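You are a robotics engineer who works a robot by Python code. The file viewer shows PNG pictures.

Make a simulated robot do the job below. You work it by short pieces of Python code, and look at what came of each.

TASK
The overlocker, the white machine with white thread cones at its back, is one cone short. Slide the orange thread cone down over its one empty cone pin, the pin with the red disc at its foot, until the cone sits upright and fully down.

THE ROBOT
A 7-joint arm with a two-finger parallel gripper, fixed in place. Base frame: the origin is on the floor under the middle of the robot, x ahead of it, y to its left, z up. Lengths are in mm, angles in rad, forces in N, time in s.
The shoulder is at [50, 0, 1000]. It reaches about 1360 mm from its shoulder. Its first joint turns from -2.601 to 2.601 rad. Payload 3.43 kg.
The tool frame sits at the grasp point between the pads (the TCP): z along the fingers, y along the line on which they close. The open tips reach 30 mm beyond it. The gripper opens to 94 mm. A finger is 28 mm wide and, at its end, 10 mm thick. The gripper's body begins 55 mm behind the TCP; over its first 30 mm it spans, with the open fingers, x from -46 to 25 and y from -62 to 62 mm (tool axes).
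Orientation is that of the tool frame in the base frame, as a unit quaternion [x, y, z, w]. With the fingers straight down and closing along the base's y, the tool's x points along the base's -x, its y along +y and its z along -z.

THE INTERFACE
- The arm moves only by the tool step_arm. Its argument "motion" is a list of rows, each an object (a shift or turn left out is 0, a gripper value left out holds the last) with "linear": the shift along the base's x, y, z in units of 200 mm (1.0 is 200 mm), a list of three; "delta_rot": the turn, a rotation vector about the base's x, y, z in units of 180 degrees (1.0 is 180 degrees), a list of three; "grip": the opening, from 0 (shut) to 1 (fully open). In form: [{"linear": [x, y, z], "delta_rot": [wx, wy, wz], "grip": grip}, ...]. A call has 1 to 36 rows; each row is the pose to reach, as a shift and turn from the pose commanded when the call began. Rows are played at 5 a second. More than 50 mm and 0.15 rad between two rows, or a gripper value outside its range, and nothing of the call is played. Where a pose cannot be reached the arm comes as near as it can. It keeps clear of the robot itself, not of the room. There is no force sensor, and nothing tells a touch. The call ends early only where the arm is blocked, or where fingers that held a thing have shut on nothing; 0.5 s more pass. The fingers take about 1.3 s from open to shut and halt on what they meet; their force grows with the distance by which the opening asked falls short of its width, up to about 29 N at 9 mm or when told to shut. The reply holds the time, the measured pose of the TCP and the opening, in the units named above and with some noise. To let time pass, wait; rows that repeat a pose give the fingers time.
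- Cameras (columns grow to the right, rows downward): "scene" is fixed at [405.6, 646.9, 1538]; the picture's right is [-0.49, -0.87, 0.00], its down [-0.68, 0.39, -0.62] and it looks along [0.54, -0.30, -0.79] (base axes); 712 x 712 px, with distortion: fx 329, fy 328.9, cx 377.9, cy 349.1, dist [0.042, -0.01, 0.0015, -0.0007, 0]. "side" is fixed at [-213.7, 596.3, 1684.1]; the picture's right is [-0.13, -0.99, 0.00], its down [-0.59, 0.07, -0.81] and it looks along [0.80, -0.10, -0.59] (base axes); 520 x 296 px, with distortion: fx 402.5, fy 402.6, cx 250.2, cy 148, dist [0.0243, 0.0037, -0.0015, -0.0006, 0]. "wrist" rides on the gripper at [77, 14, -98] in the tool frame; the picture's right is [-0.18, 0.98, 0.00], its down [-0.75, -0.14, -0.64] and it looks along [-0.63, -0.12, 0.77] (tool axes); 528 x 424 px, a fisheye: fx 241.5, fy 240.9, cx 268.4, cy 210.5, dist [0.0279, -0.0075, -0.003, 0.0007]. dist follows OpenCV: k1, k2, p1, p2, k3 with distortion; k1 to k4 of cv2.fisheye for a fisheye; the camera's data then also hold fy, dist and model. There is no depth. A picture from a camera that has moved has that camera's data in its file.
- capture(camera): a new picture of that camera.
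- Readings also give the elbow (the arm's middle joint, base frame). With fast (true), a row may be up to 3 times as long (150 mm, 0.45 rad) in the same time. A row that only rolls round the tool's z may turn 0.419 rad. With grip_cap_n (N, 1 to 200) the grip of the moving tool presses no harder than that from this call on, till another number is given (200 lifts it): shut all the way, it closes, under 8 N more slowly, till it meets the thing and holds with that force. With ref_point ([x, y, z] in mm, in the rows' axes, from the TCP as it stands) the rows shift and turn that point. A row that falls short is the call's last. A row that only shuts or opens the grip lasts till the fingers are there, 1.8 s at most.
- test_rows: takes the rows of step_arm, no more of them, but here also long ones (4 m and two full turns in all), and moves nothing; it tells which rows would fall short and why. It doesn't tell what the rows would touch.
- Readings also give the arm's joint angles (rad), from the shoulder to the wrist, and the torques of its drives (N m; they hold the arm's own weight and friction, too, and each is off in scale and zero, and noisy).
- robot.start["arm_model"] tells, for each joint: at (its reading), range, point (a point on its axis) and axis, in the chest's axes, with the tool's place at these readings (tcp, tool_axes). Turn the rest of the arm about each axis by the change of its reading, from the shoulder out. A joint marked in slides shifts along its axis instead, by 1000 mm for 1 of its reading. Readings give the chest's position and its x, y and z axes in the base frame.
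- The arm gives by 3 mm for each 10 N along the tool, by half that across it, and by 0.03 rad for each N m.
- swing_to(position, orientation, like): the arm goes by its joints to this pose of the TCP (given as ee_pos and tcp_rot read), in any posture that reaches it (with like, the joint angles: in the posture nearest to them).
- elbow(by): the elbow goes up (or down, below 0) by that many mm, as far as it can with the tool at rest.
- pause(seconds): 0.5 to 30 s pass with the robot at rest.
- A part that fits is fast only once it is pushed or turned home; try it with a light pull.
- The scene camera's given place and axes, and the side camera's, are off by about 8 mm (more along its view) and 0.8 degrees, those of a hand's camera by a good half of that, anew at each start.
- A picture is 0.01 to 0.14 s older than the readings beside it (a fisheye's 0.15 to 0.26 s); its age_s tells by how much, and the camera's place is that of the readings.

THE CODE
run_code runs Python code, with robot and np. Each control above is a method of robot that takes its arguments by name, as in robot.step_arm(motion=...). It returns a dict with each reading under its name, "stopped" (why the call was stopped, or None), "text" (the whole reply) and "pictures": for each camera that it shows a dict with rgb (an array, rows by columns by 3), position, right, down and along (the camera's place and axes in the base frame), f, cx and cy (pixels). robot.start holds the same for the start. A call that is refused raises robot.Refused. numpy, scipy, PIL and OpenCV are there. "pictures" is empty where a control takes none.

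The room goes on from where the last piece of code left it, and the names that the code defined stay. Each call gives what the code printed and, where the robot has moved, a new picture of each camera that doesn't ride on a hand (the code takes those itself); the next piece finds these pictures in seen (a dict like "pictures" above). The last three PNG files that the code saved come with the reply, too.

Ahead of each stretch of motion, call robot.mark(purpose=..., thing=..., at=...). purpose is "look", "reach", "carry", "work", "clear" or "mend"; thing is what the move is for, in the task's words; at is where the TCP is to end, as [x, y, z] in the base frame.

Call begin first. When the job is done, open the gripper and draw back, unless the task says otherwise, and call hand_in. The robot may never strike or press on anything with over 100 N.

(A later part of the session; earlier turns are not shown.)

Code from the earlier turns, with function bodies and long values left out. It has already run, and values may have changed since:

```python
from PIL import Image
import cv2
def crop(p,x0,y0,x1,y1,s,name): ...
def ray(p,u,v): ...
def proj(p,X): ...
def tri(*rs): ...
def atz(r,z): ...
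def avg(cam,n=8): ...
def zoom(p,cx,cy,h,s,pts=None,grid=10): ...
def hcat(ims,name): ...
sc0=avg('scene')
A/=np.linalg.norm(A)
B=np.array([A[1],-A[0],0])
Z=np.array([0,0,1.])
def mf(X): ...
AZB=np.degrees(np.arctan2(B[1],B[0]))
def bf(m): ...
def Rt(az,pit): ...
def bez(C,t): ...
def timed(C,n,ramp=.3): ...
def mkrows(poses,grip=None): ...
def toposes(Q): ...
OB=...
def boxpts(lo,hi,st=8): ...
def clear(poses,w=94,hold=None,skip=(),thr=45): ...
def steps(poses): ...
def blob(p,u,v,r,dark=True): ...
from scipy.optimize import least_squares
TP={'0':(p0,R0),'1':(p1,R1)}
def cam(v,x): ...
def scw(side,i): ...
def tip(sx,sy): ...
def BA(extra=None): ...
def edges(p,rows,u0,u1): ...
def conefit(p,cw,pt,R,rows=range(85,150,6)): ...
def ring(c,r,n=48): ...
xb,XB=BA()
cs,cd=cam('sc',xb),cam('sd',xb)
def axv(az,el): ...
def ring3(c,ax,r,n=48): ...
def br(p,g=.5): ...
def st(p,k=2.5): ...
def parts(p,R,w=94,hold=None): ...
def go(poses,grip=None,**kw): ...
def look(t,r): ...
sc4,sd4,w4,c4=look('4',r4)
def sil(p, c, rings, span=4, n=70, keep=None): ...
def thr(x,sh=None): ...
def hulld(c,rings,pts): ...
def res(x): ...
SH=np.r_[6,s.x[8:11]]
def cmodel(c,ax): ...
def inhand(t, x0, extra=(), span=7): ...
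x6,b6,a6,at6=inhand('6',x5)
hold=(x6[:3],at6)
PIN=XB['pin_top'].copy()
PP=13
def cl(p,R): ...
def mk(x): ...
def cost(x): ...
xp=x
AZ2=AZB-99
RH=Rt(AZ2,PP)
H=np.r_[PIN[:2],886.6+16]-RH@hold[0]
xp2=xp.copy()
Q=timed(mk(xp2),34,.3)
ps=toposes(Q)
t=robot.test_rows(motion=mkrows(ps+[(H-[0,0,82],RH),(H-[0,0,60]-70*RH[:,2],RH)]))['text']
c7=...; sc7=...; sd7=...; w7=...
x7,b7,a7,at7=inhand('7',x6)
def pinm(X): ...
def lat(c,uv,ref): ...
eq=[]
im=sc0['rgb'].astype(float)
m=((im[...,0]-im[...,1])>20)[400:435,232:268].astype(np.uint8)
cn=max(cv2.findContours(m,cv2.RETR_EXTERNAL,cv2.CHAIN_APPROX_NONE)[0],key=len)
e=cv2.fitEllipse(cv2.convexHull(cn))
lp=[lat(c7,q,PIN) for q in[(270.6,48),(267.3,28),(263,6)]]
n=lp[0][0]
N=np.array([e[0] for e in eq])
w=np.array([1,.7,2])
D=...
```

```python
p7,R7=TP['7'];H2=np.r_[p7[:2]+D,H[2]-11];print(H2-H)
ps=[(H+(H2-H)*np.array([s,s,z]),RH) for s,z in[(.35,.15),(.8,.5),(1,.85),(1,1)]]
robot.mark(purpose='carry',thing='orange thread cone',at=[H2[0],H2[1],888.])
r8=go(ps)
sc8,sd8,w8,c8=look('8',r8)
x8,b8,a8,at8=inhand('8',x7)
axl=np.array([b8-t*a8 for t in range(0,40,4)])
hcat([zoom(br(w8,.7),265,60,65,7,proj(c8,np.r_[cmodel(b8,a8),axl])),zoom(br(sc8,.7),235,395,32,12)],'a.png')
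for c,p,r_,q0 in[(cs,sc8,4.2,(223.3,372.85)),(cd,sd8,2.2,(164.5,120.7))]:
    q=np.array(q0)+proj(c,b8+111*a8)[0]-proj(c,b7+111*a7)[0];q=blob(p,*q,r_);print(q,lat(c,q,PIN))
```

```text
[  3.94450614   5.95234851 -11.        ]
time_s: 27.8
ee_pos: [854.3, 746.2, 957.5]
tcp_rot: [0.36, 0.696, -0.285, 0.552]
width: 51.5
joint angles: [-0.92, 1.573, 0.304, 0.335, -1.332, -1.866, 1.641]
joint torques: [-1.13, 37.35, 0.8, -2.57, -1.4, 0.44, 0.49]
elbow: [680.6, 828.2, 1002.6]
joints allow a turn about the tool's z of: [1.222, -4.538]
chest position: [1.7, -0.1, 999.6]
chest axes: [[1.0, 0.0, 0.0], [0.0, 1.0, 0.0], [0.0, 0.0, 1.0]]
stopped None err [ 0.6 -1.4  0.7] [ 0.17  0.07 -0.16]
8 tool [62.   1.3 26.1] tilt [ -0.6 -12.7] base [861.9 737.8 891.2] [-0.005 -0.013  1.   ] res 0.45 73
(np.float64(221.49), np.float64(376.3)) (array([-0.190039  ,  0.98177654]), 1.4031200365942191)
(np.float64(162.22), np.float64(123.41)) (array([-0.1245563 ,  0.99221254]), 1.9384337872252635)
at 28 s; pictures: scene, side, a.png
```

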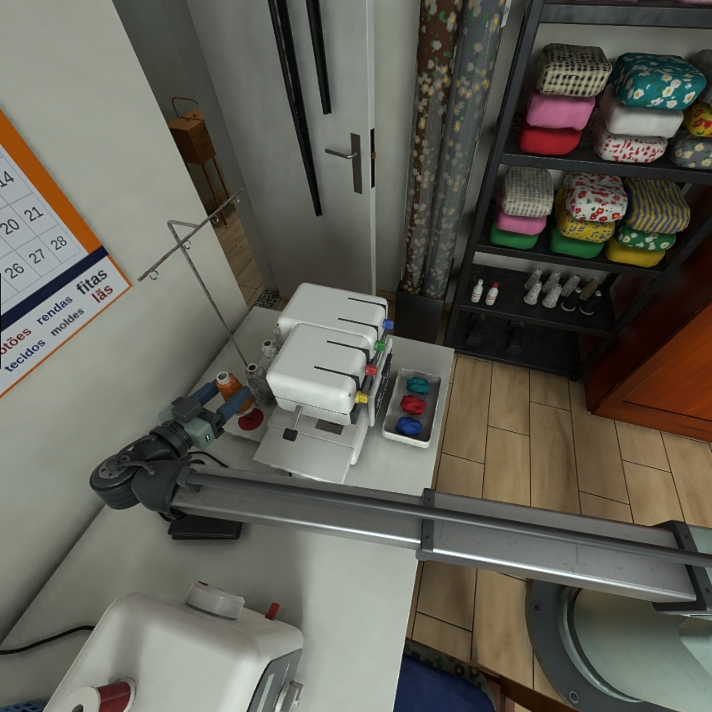

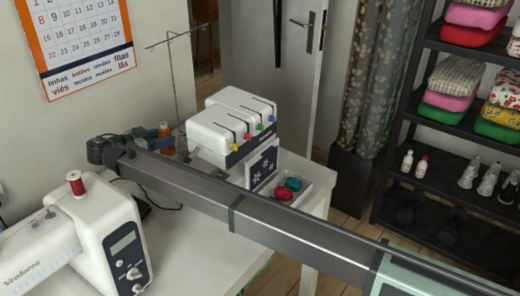

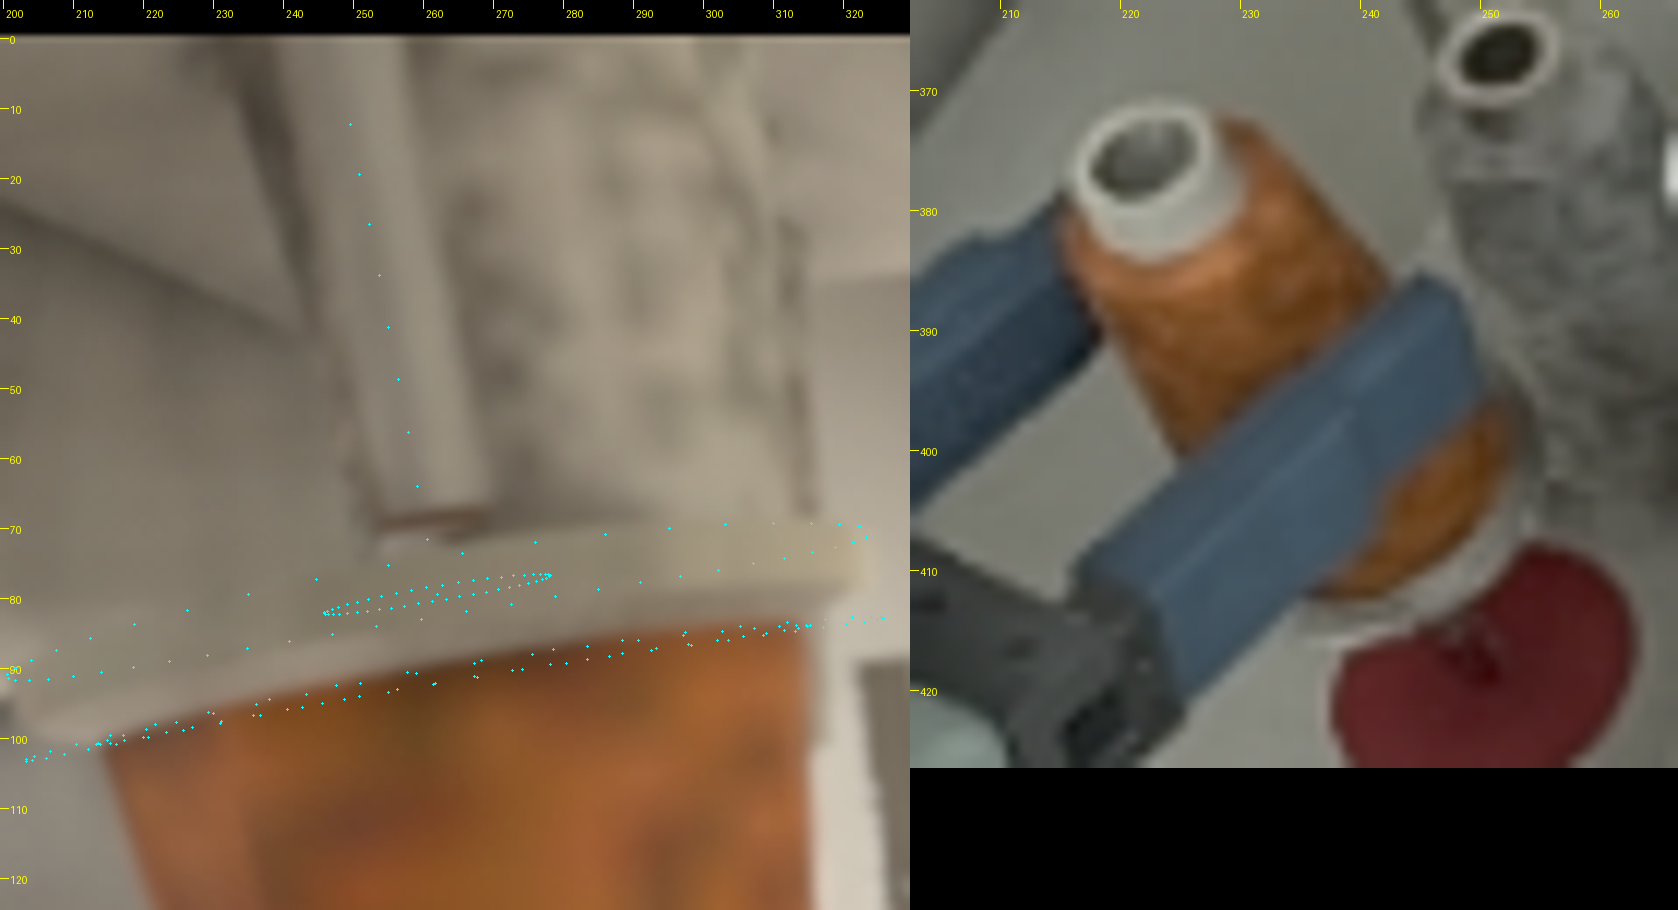

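```python
E=np.r_[H2[:2],888.5]
ps=toposes(timed([[*H2,AZ2,PP],[*E,AZ2,PP]],11,.4));clear(ps,52,thr=25)
robot.mark(purpose='work',thing='orange thread cone onto the empty cone pin',at=E.tolist())
r9=go(ps)
sc9,sd9,w9,c9=look('9',r9)
x9,b9,a9,at9=inhand('9',x8)
hcat([zoom(br(w9,.7),265,100,100,4),zoom(br(sc9,.7),243,408,32,12,proj(cs,ring3(XB['pin_base'],Z,29)))],'a.png')
hcat([zoom(br(sd9,.7),160,165,45,9),zoom(br(sc9,.7),200,470,70,6)],'b.png')
```

```text
boom length 1139 1141 [(('cam', 'pedal4'), (8, 10)), (('cam', 'pedal5'), (12, 8)), (('fing', 'pin'), (17, 10)), (('fing', 'white'), (21, 4)), (('cam', 'pedal3'), (21, 10)), (('cam', 'table'), (21, 10))]
time_s: 30.5
ee_pos: [853.9, 747.4, 888.7]
tcp_rot: [0.361, 0.696, -0.285, 0.552]
width: 51.5
joint angles: [-0.92, 1.513, 0.305, 0.335, -1.314, -1.852, 1.702]
joint torques: [-0.9, 37.62, -1.39, -3.68, -1.49, 0.4, 0.42]
elbow: [680.8, 824.4, 939.8]
joints allow a turn about the tool's z of: [1.222, -4.712]
chest position: [1.7, -0.1, 999.6]
chest axes: [[1.0, 0.0, 0.0], [0.0, 1.0, 0.0], [0.0, 0.0, 1.0]]
stopped None err [ 0.2 -0.2  0.2] [ 0.24  0.04 -0.24]
9 tool [61.1  3.1 27. ] tilt [ -0.6 -12.8] base [863.7 739.2 823. ] [-0.006 -0.013  1.   ] res 0.47 66
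at 30 s; pictures: scene, side, a.png, b.png
```

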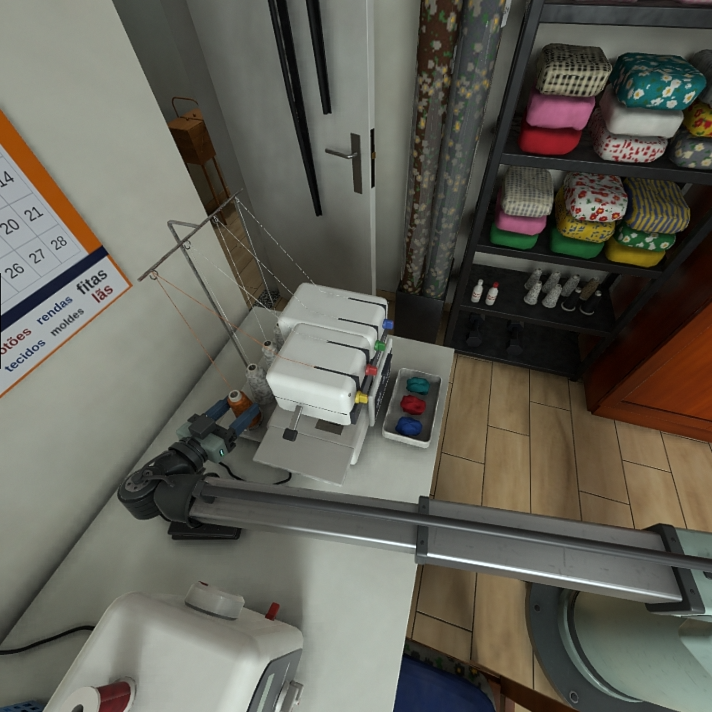

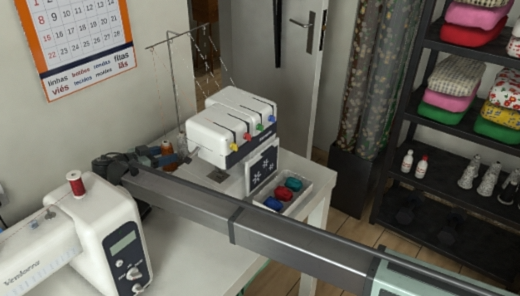

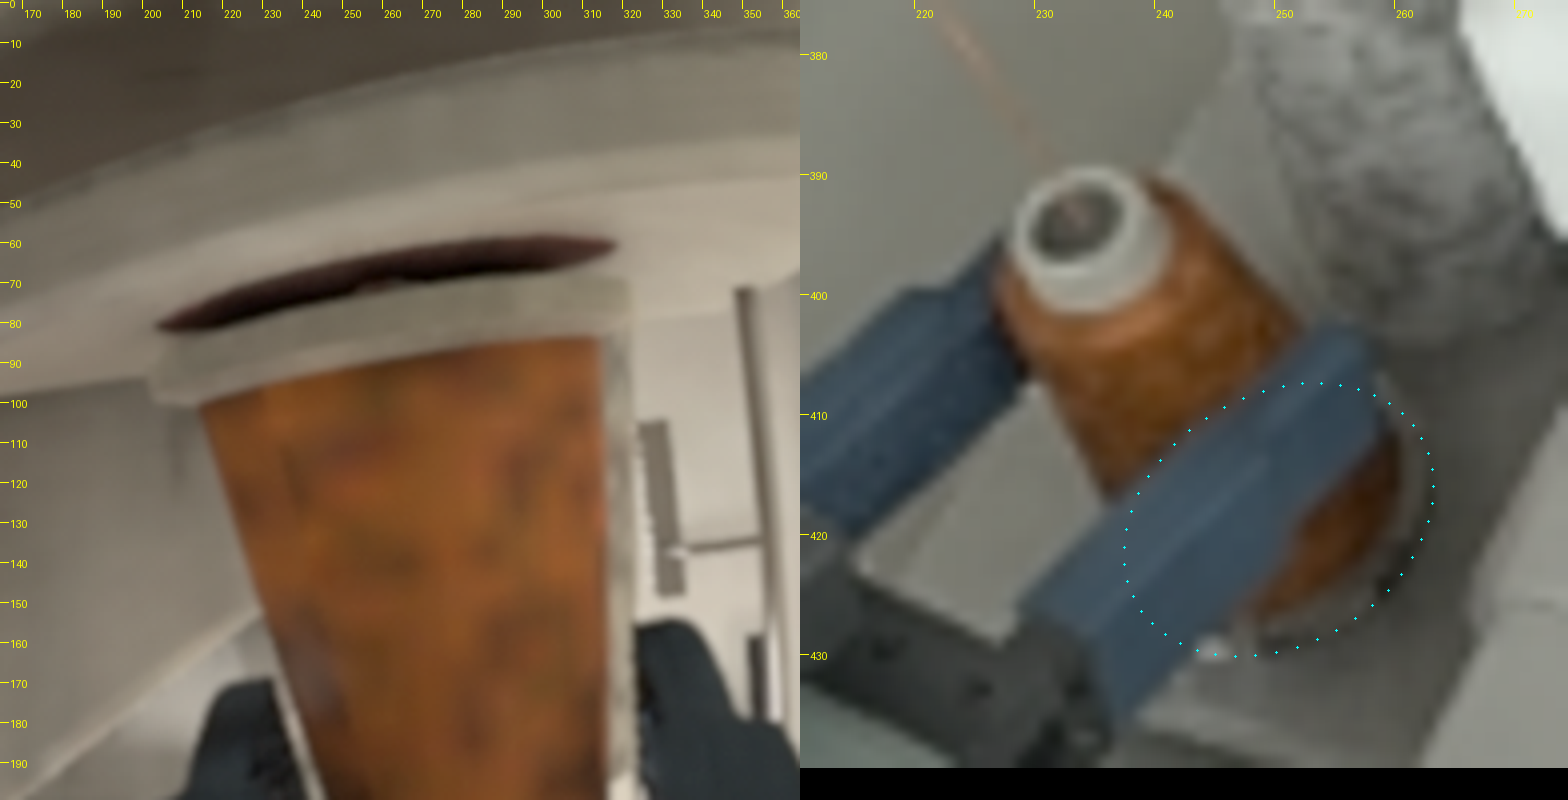

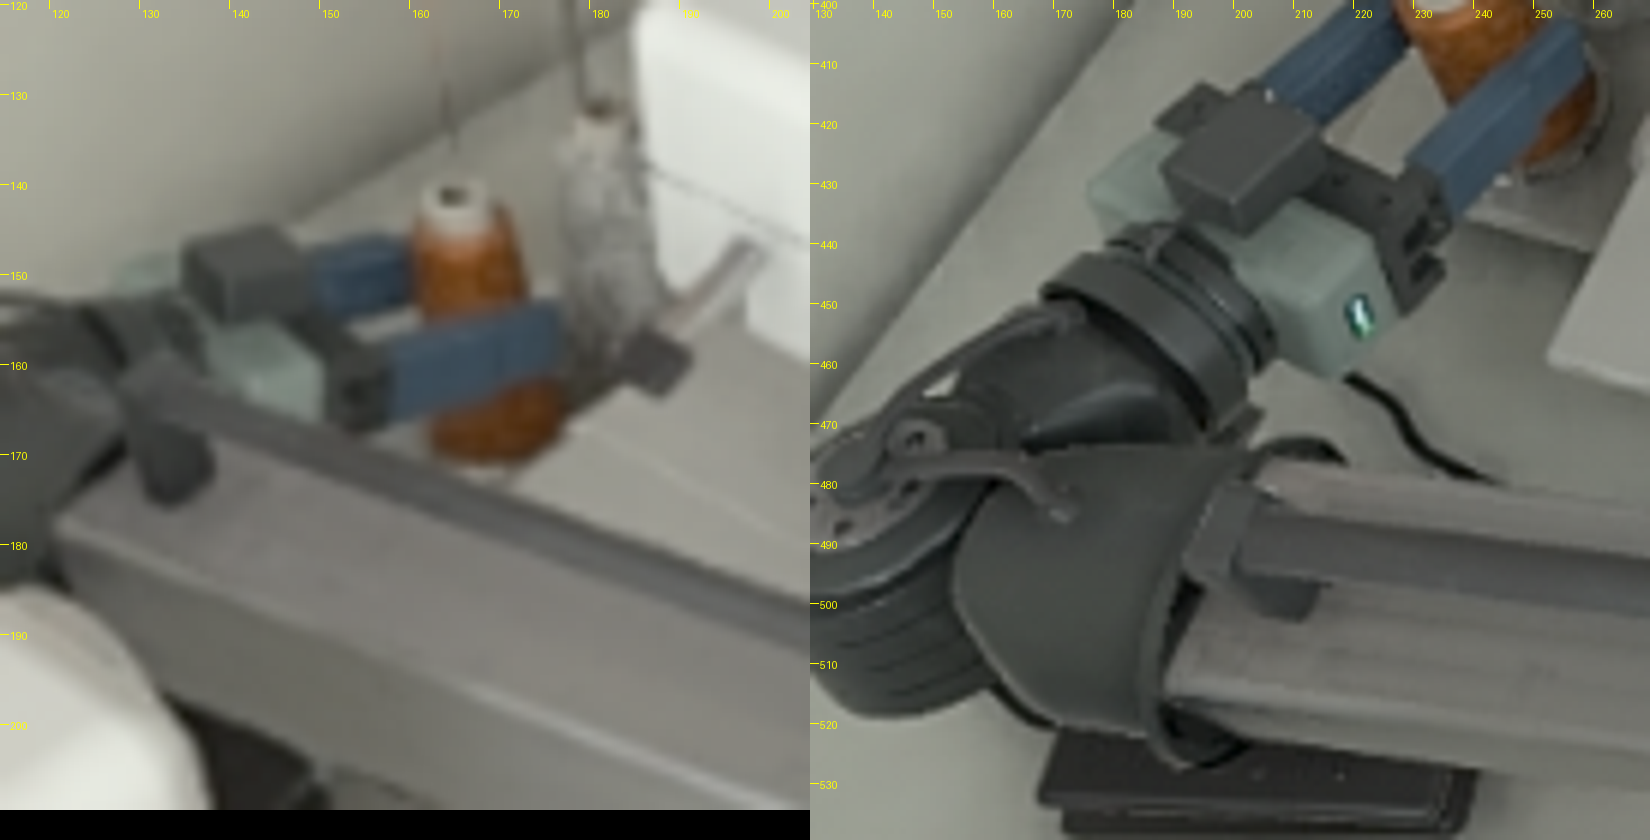

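```python
E2=E-[0,0,3.8]
ps=toposes(timed([[*E,AZ2,PP],[*E2,AZ2,PP]],3,.5));clear(ps,76,thr=25)
robot.mark(purpose='work',thing='orange thread cone onto the empty cone pin',at=E2.tolist())
r10=go(ps)
sc10,sd10,w10,c10=look('10',r10)
hcat([zoom(br(w9,.7),262,80,75,5),zoom(br(w10,.7),262,80,75,5)],'a.png')
OB['cone']=([-26,-22,823],[28,32,921]);OB['conetop']=([-12,-8,921],[14,18,935])
END=bf([85,10,1010])
C=[[*E2,AZ2,PP],[*(E2+[0,0,50]),AZ2,PP+2],[*bf([40,10,990]),AZ2+3,26],[*END,AZ2+8,42]]
psr=toposes(timed(C,12,.4));steps(psr);clear(psr,76,thr=30)
print(robot.test_rows(motion=mkrows(psr))['text'])
```

```text
boom length 1141 1141 [(('cam', 'pedal4'), (8, 2)), (('cam', 'pedal5'), (12, 0)), (('cam', 'table'), (17, 2)), (('fing', 'white'), (21, 2)), (('cam', 'pedal3'), (21, 2)), (('fing', 'base'), (23, 2))]
time_s: 31.2
ee_pos: [853.6, 748.9, 885.9]
tcp_rot: [0.359, 0.696, -0.284, 0.553]
width: 51.5
joint angles: [-0.92, 1.51, 0.305, 0.335, -1.314, -1.85, 1.703]
joint torques: [-0.94, 35.85, -1.28, -3.73, -1.22, 0.41, 0.53]
elbow: [680.2, 828.7, 936.7]
joints allow a turn about the tool's z of: [1.222, -4.712]
chest position: [1.7, -0.1, 999.6]
chest axes: [[1.0, 0.0, 0.0], [0.0, 1.0, 0.0], [0.0, 0.0, 1.0]]
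stopped None err [-0.1  1.3  1.2] [ 0.15 -0.01  0.01]
max step 19.1 0.07513446462546171
boom length 1127 1141 [(('fing', 'cone'), (6, 0)), (('cam', 'pedal4'), (8, 0)), (('cam', 'pedal5'), (11, 1)), (('fing', 'white'), (21, 0)), (('cam', 'table'), (21, 0)), (('cam', 'pedal3'), (21, 0)), (('fing', 'base'), (23, 0)), (('fing', 'conetop'), (23, 3)), (('boom', 'ext'), (28, 0)), (('fing', 'pin'), (29, 0)), (('boom', 'wheel'), (30, 9))]
every row is in reach
at 31 s; pictures: scene, side, a.png
```

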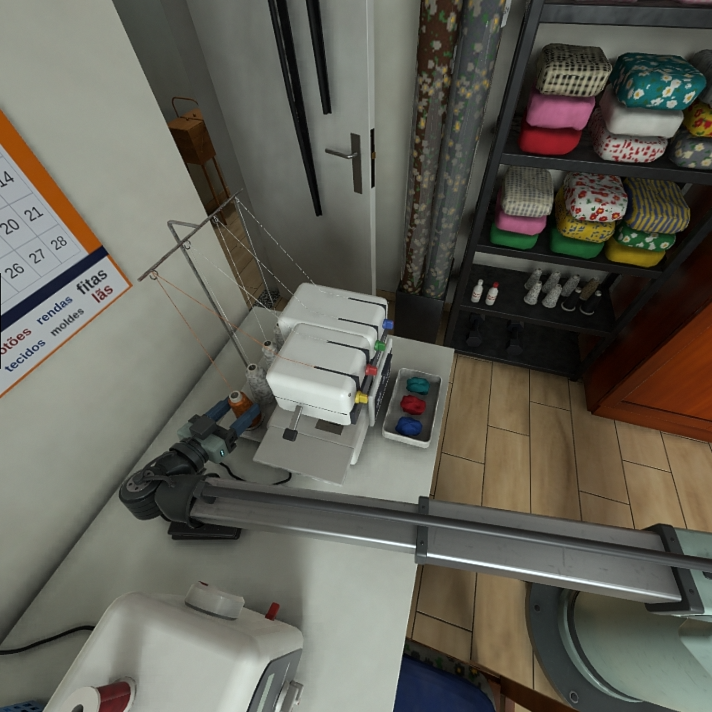

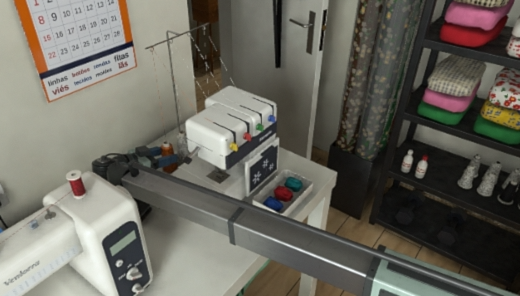

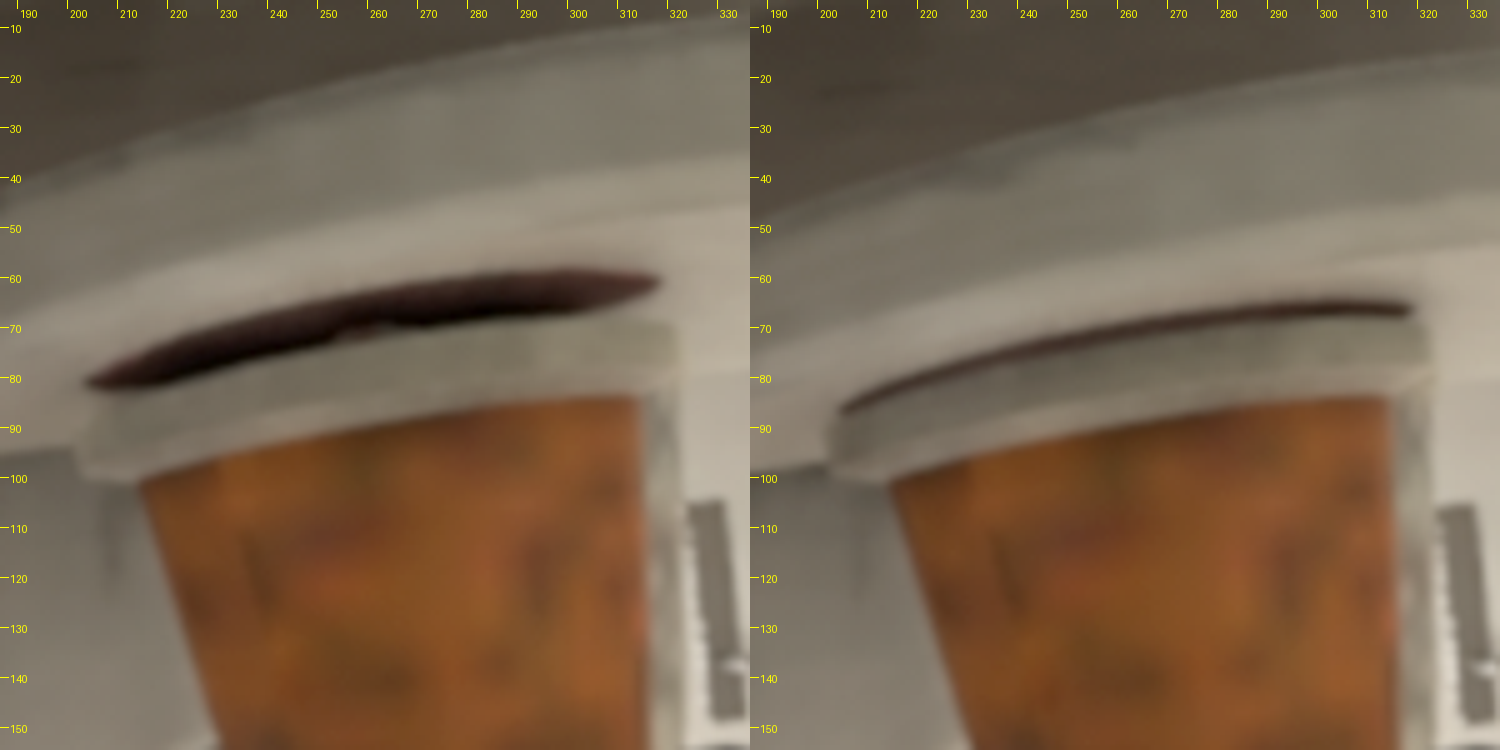

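```python
END=bf([95,10,1030])
C=[[*E2,AZ2,PP],[*(E2+[0,0,55]),AZ2,PP+2],[*bf([40,10,1000]),AZ2+3,28],[*END,AZ2+8,46]]
psr=toposes(timed(C,12,.4));clear(psr,80,thr=30)
ps=[(E2,RH)]+psr
t=robot.test_rows(motion=mkrows(ps))['text'];print(t)
if 'every row' in t:
    robot.mark(purpose='clear',thing='orange thread cone',at=END.tolist())
    r11=go(ps,[.85]*7+[1.]*6)
    sc11,sd11,w11,c11=look('11',r11)
    crop(w11,0,0,528,424,2,'a.png')
    m=cmodel(np.r_[PIN[:2],821.],Z)
    hcat([zoom(br(sc11,.7),245,395,40,10,proj(cs,m)),zoom(br(sd11,.7),168,150,40,10,proj(cd,m))],'b.png')
    g=lambda p:cv2.cvtColor(p['rgb'],cv2.COLOR_RGB2GRAY)
    Image.fromarray(np.dstack([g(sc0),g(sc11),g(sc11)])[170:712,60:470]).resize((820,1084),Image.BICUBIC).save('c.png')
```

```text
boom length 1131 1141 [(('fing', 'cone'), (8, 0)), (('cam', 'pedal4'), (8, 0)), (('cam', 'pedal5'), (11, 1)), (('fing', 'base'), (21, 0)), (('fing', 'white'), (21, 0)), (('cam', 'pedal3'), (21, 0)), (('cam', 'table'), (22, 0)), (('fing', 'conetop'), (25, 3)), (('boom', 'ext'), (28, 0)), (('fing', 'ext'), (29, 1))]
every row is in reach
time_s: 34.9
ee_pos: [798.8, 807.2, 1031.5]
tcp_rot: [0.366, 0.852, -0.148, 0.343]
width: 94.0
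joint angles: [-0.946, 1.726, 0.302, 0.33, -0.778, -1.813, 1.595]
joint torques: [-1.29, 36.28, 7.31, 2.38, -1.07, 0.39, 0.53]
elbow: [645.5, 824.2, 1161.1]
joints allow a turn about the tool's z of: [1.396, -4.538]
chest position: [1.7, -0.1, 999.6]
chest axes: [[1.0, 0.0, 0.0], [0.0, 1.0, 0.0], [0.0, 0.0, 1.0]]
stopped None err [0.2 0.4 1.5] [ 0.04  0.13 -0.02]
at 35 s; pictures: scene, side, a.png, b.png, c.png
```

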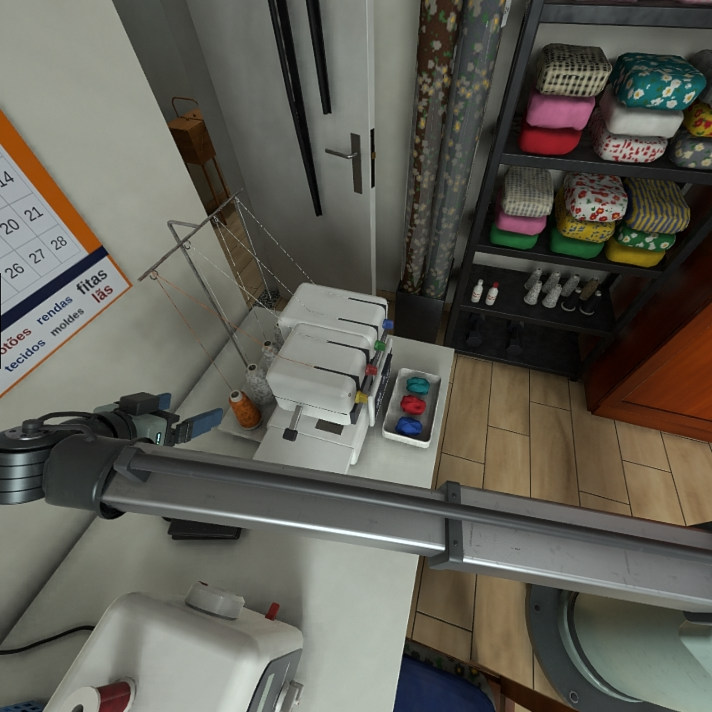

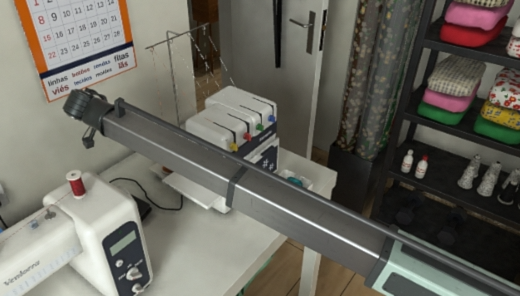

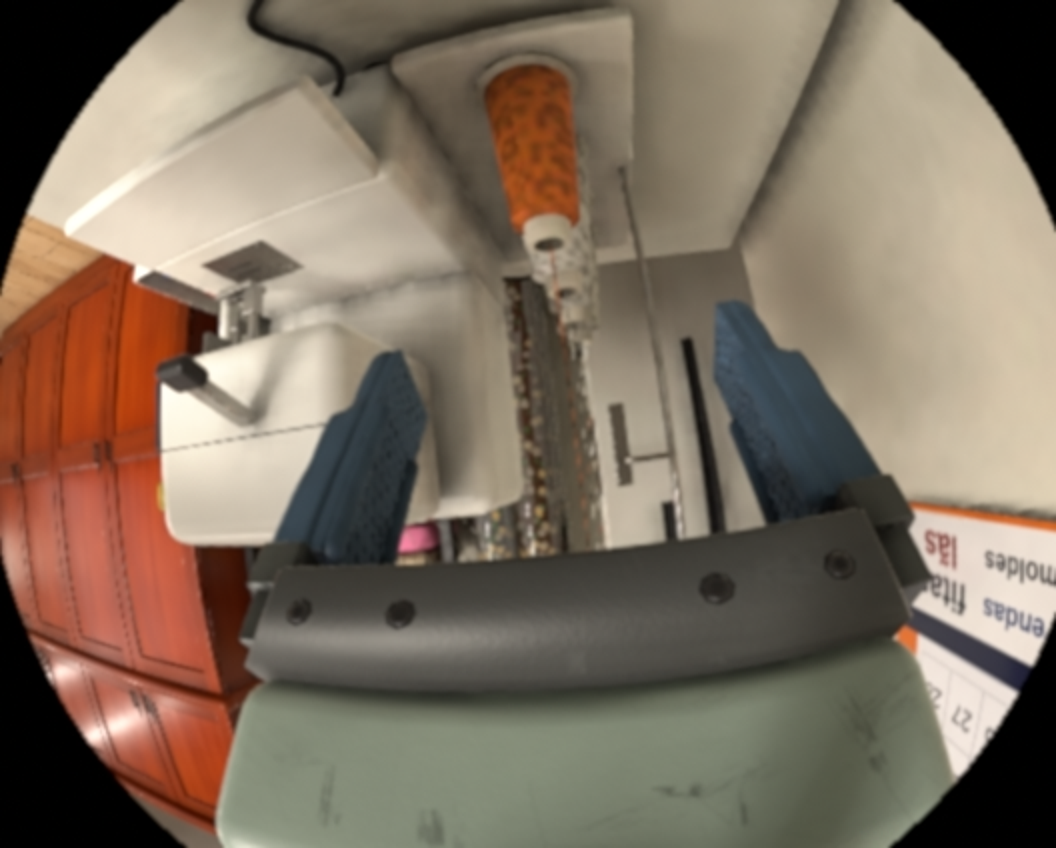

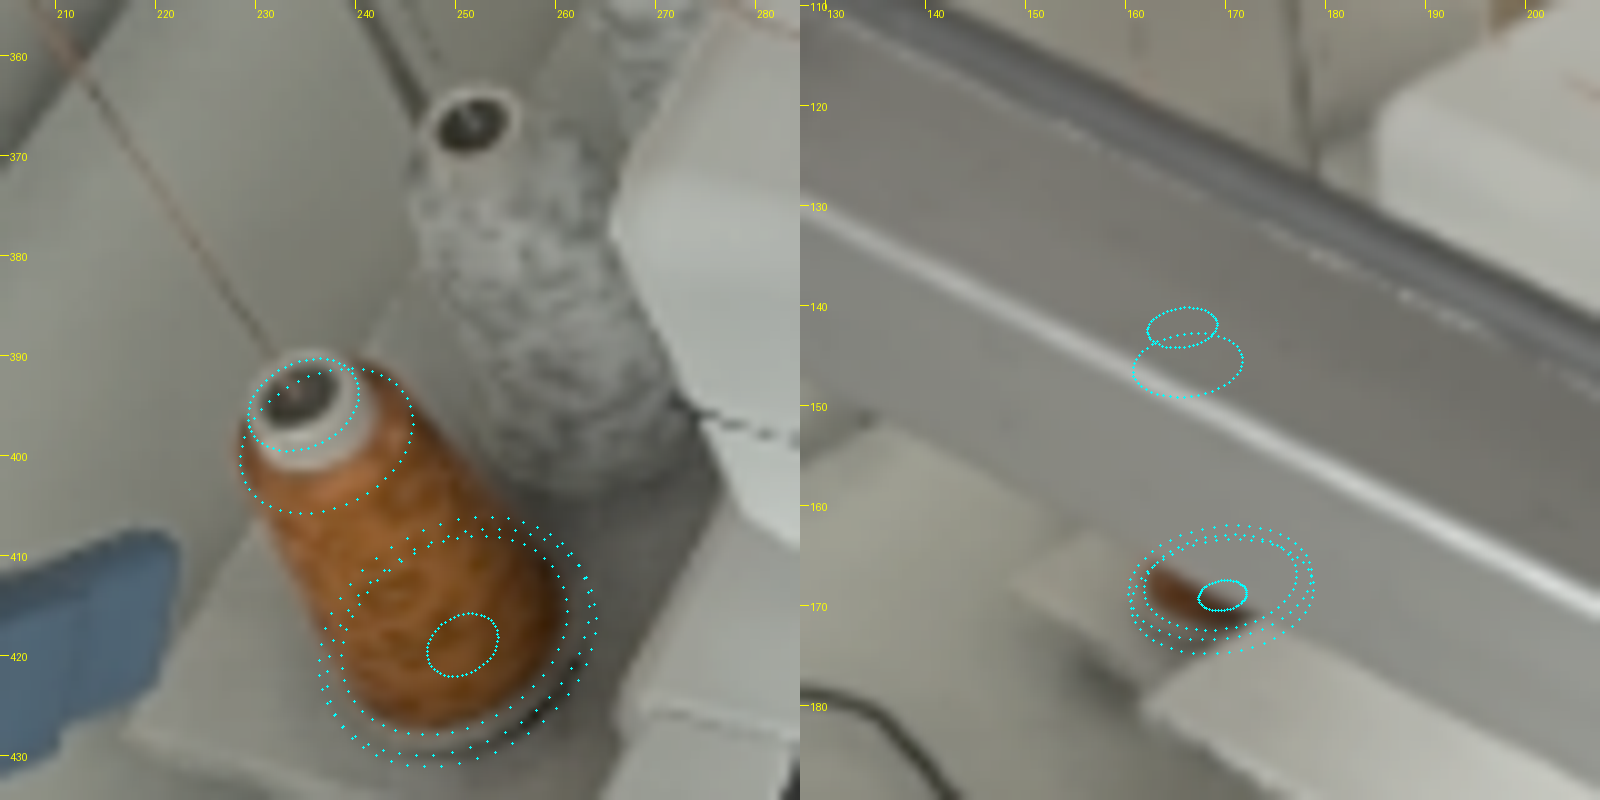

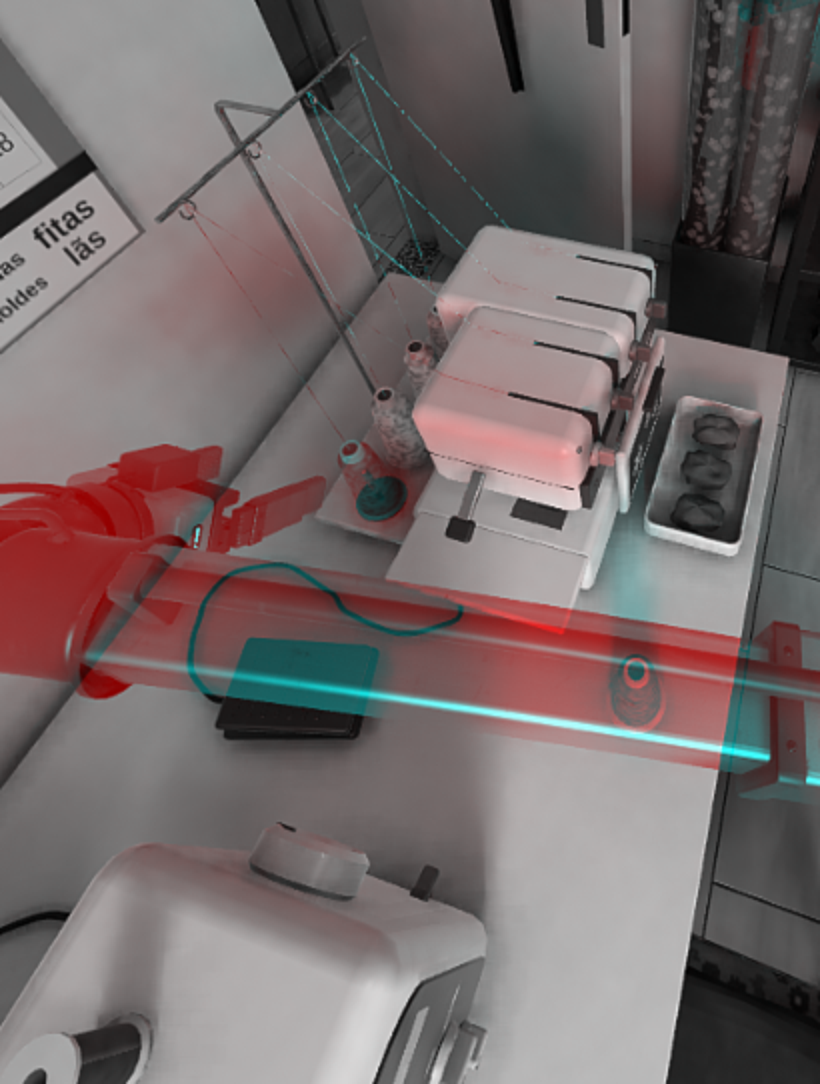

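Request:
hand_in()

```text
Handed in.
```

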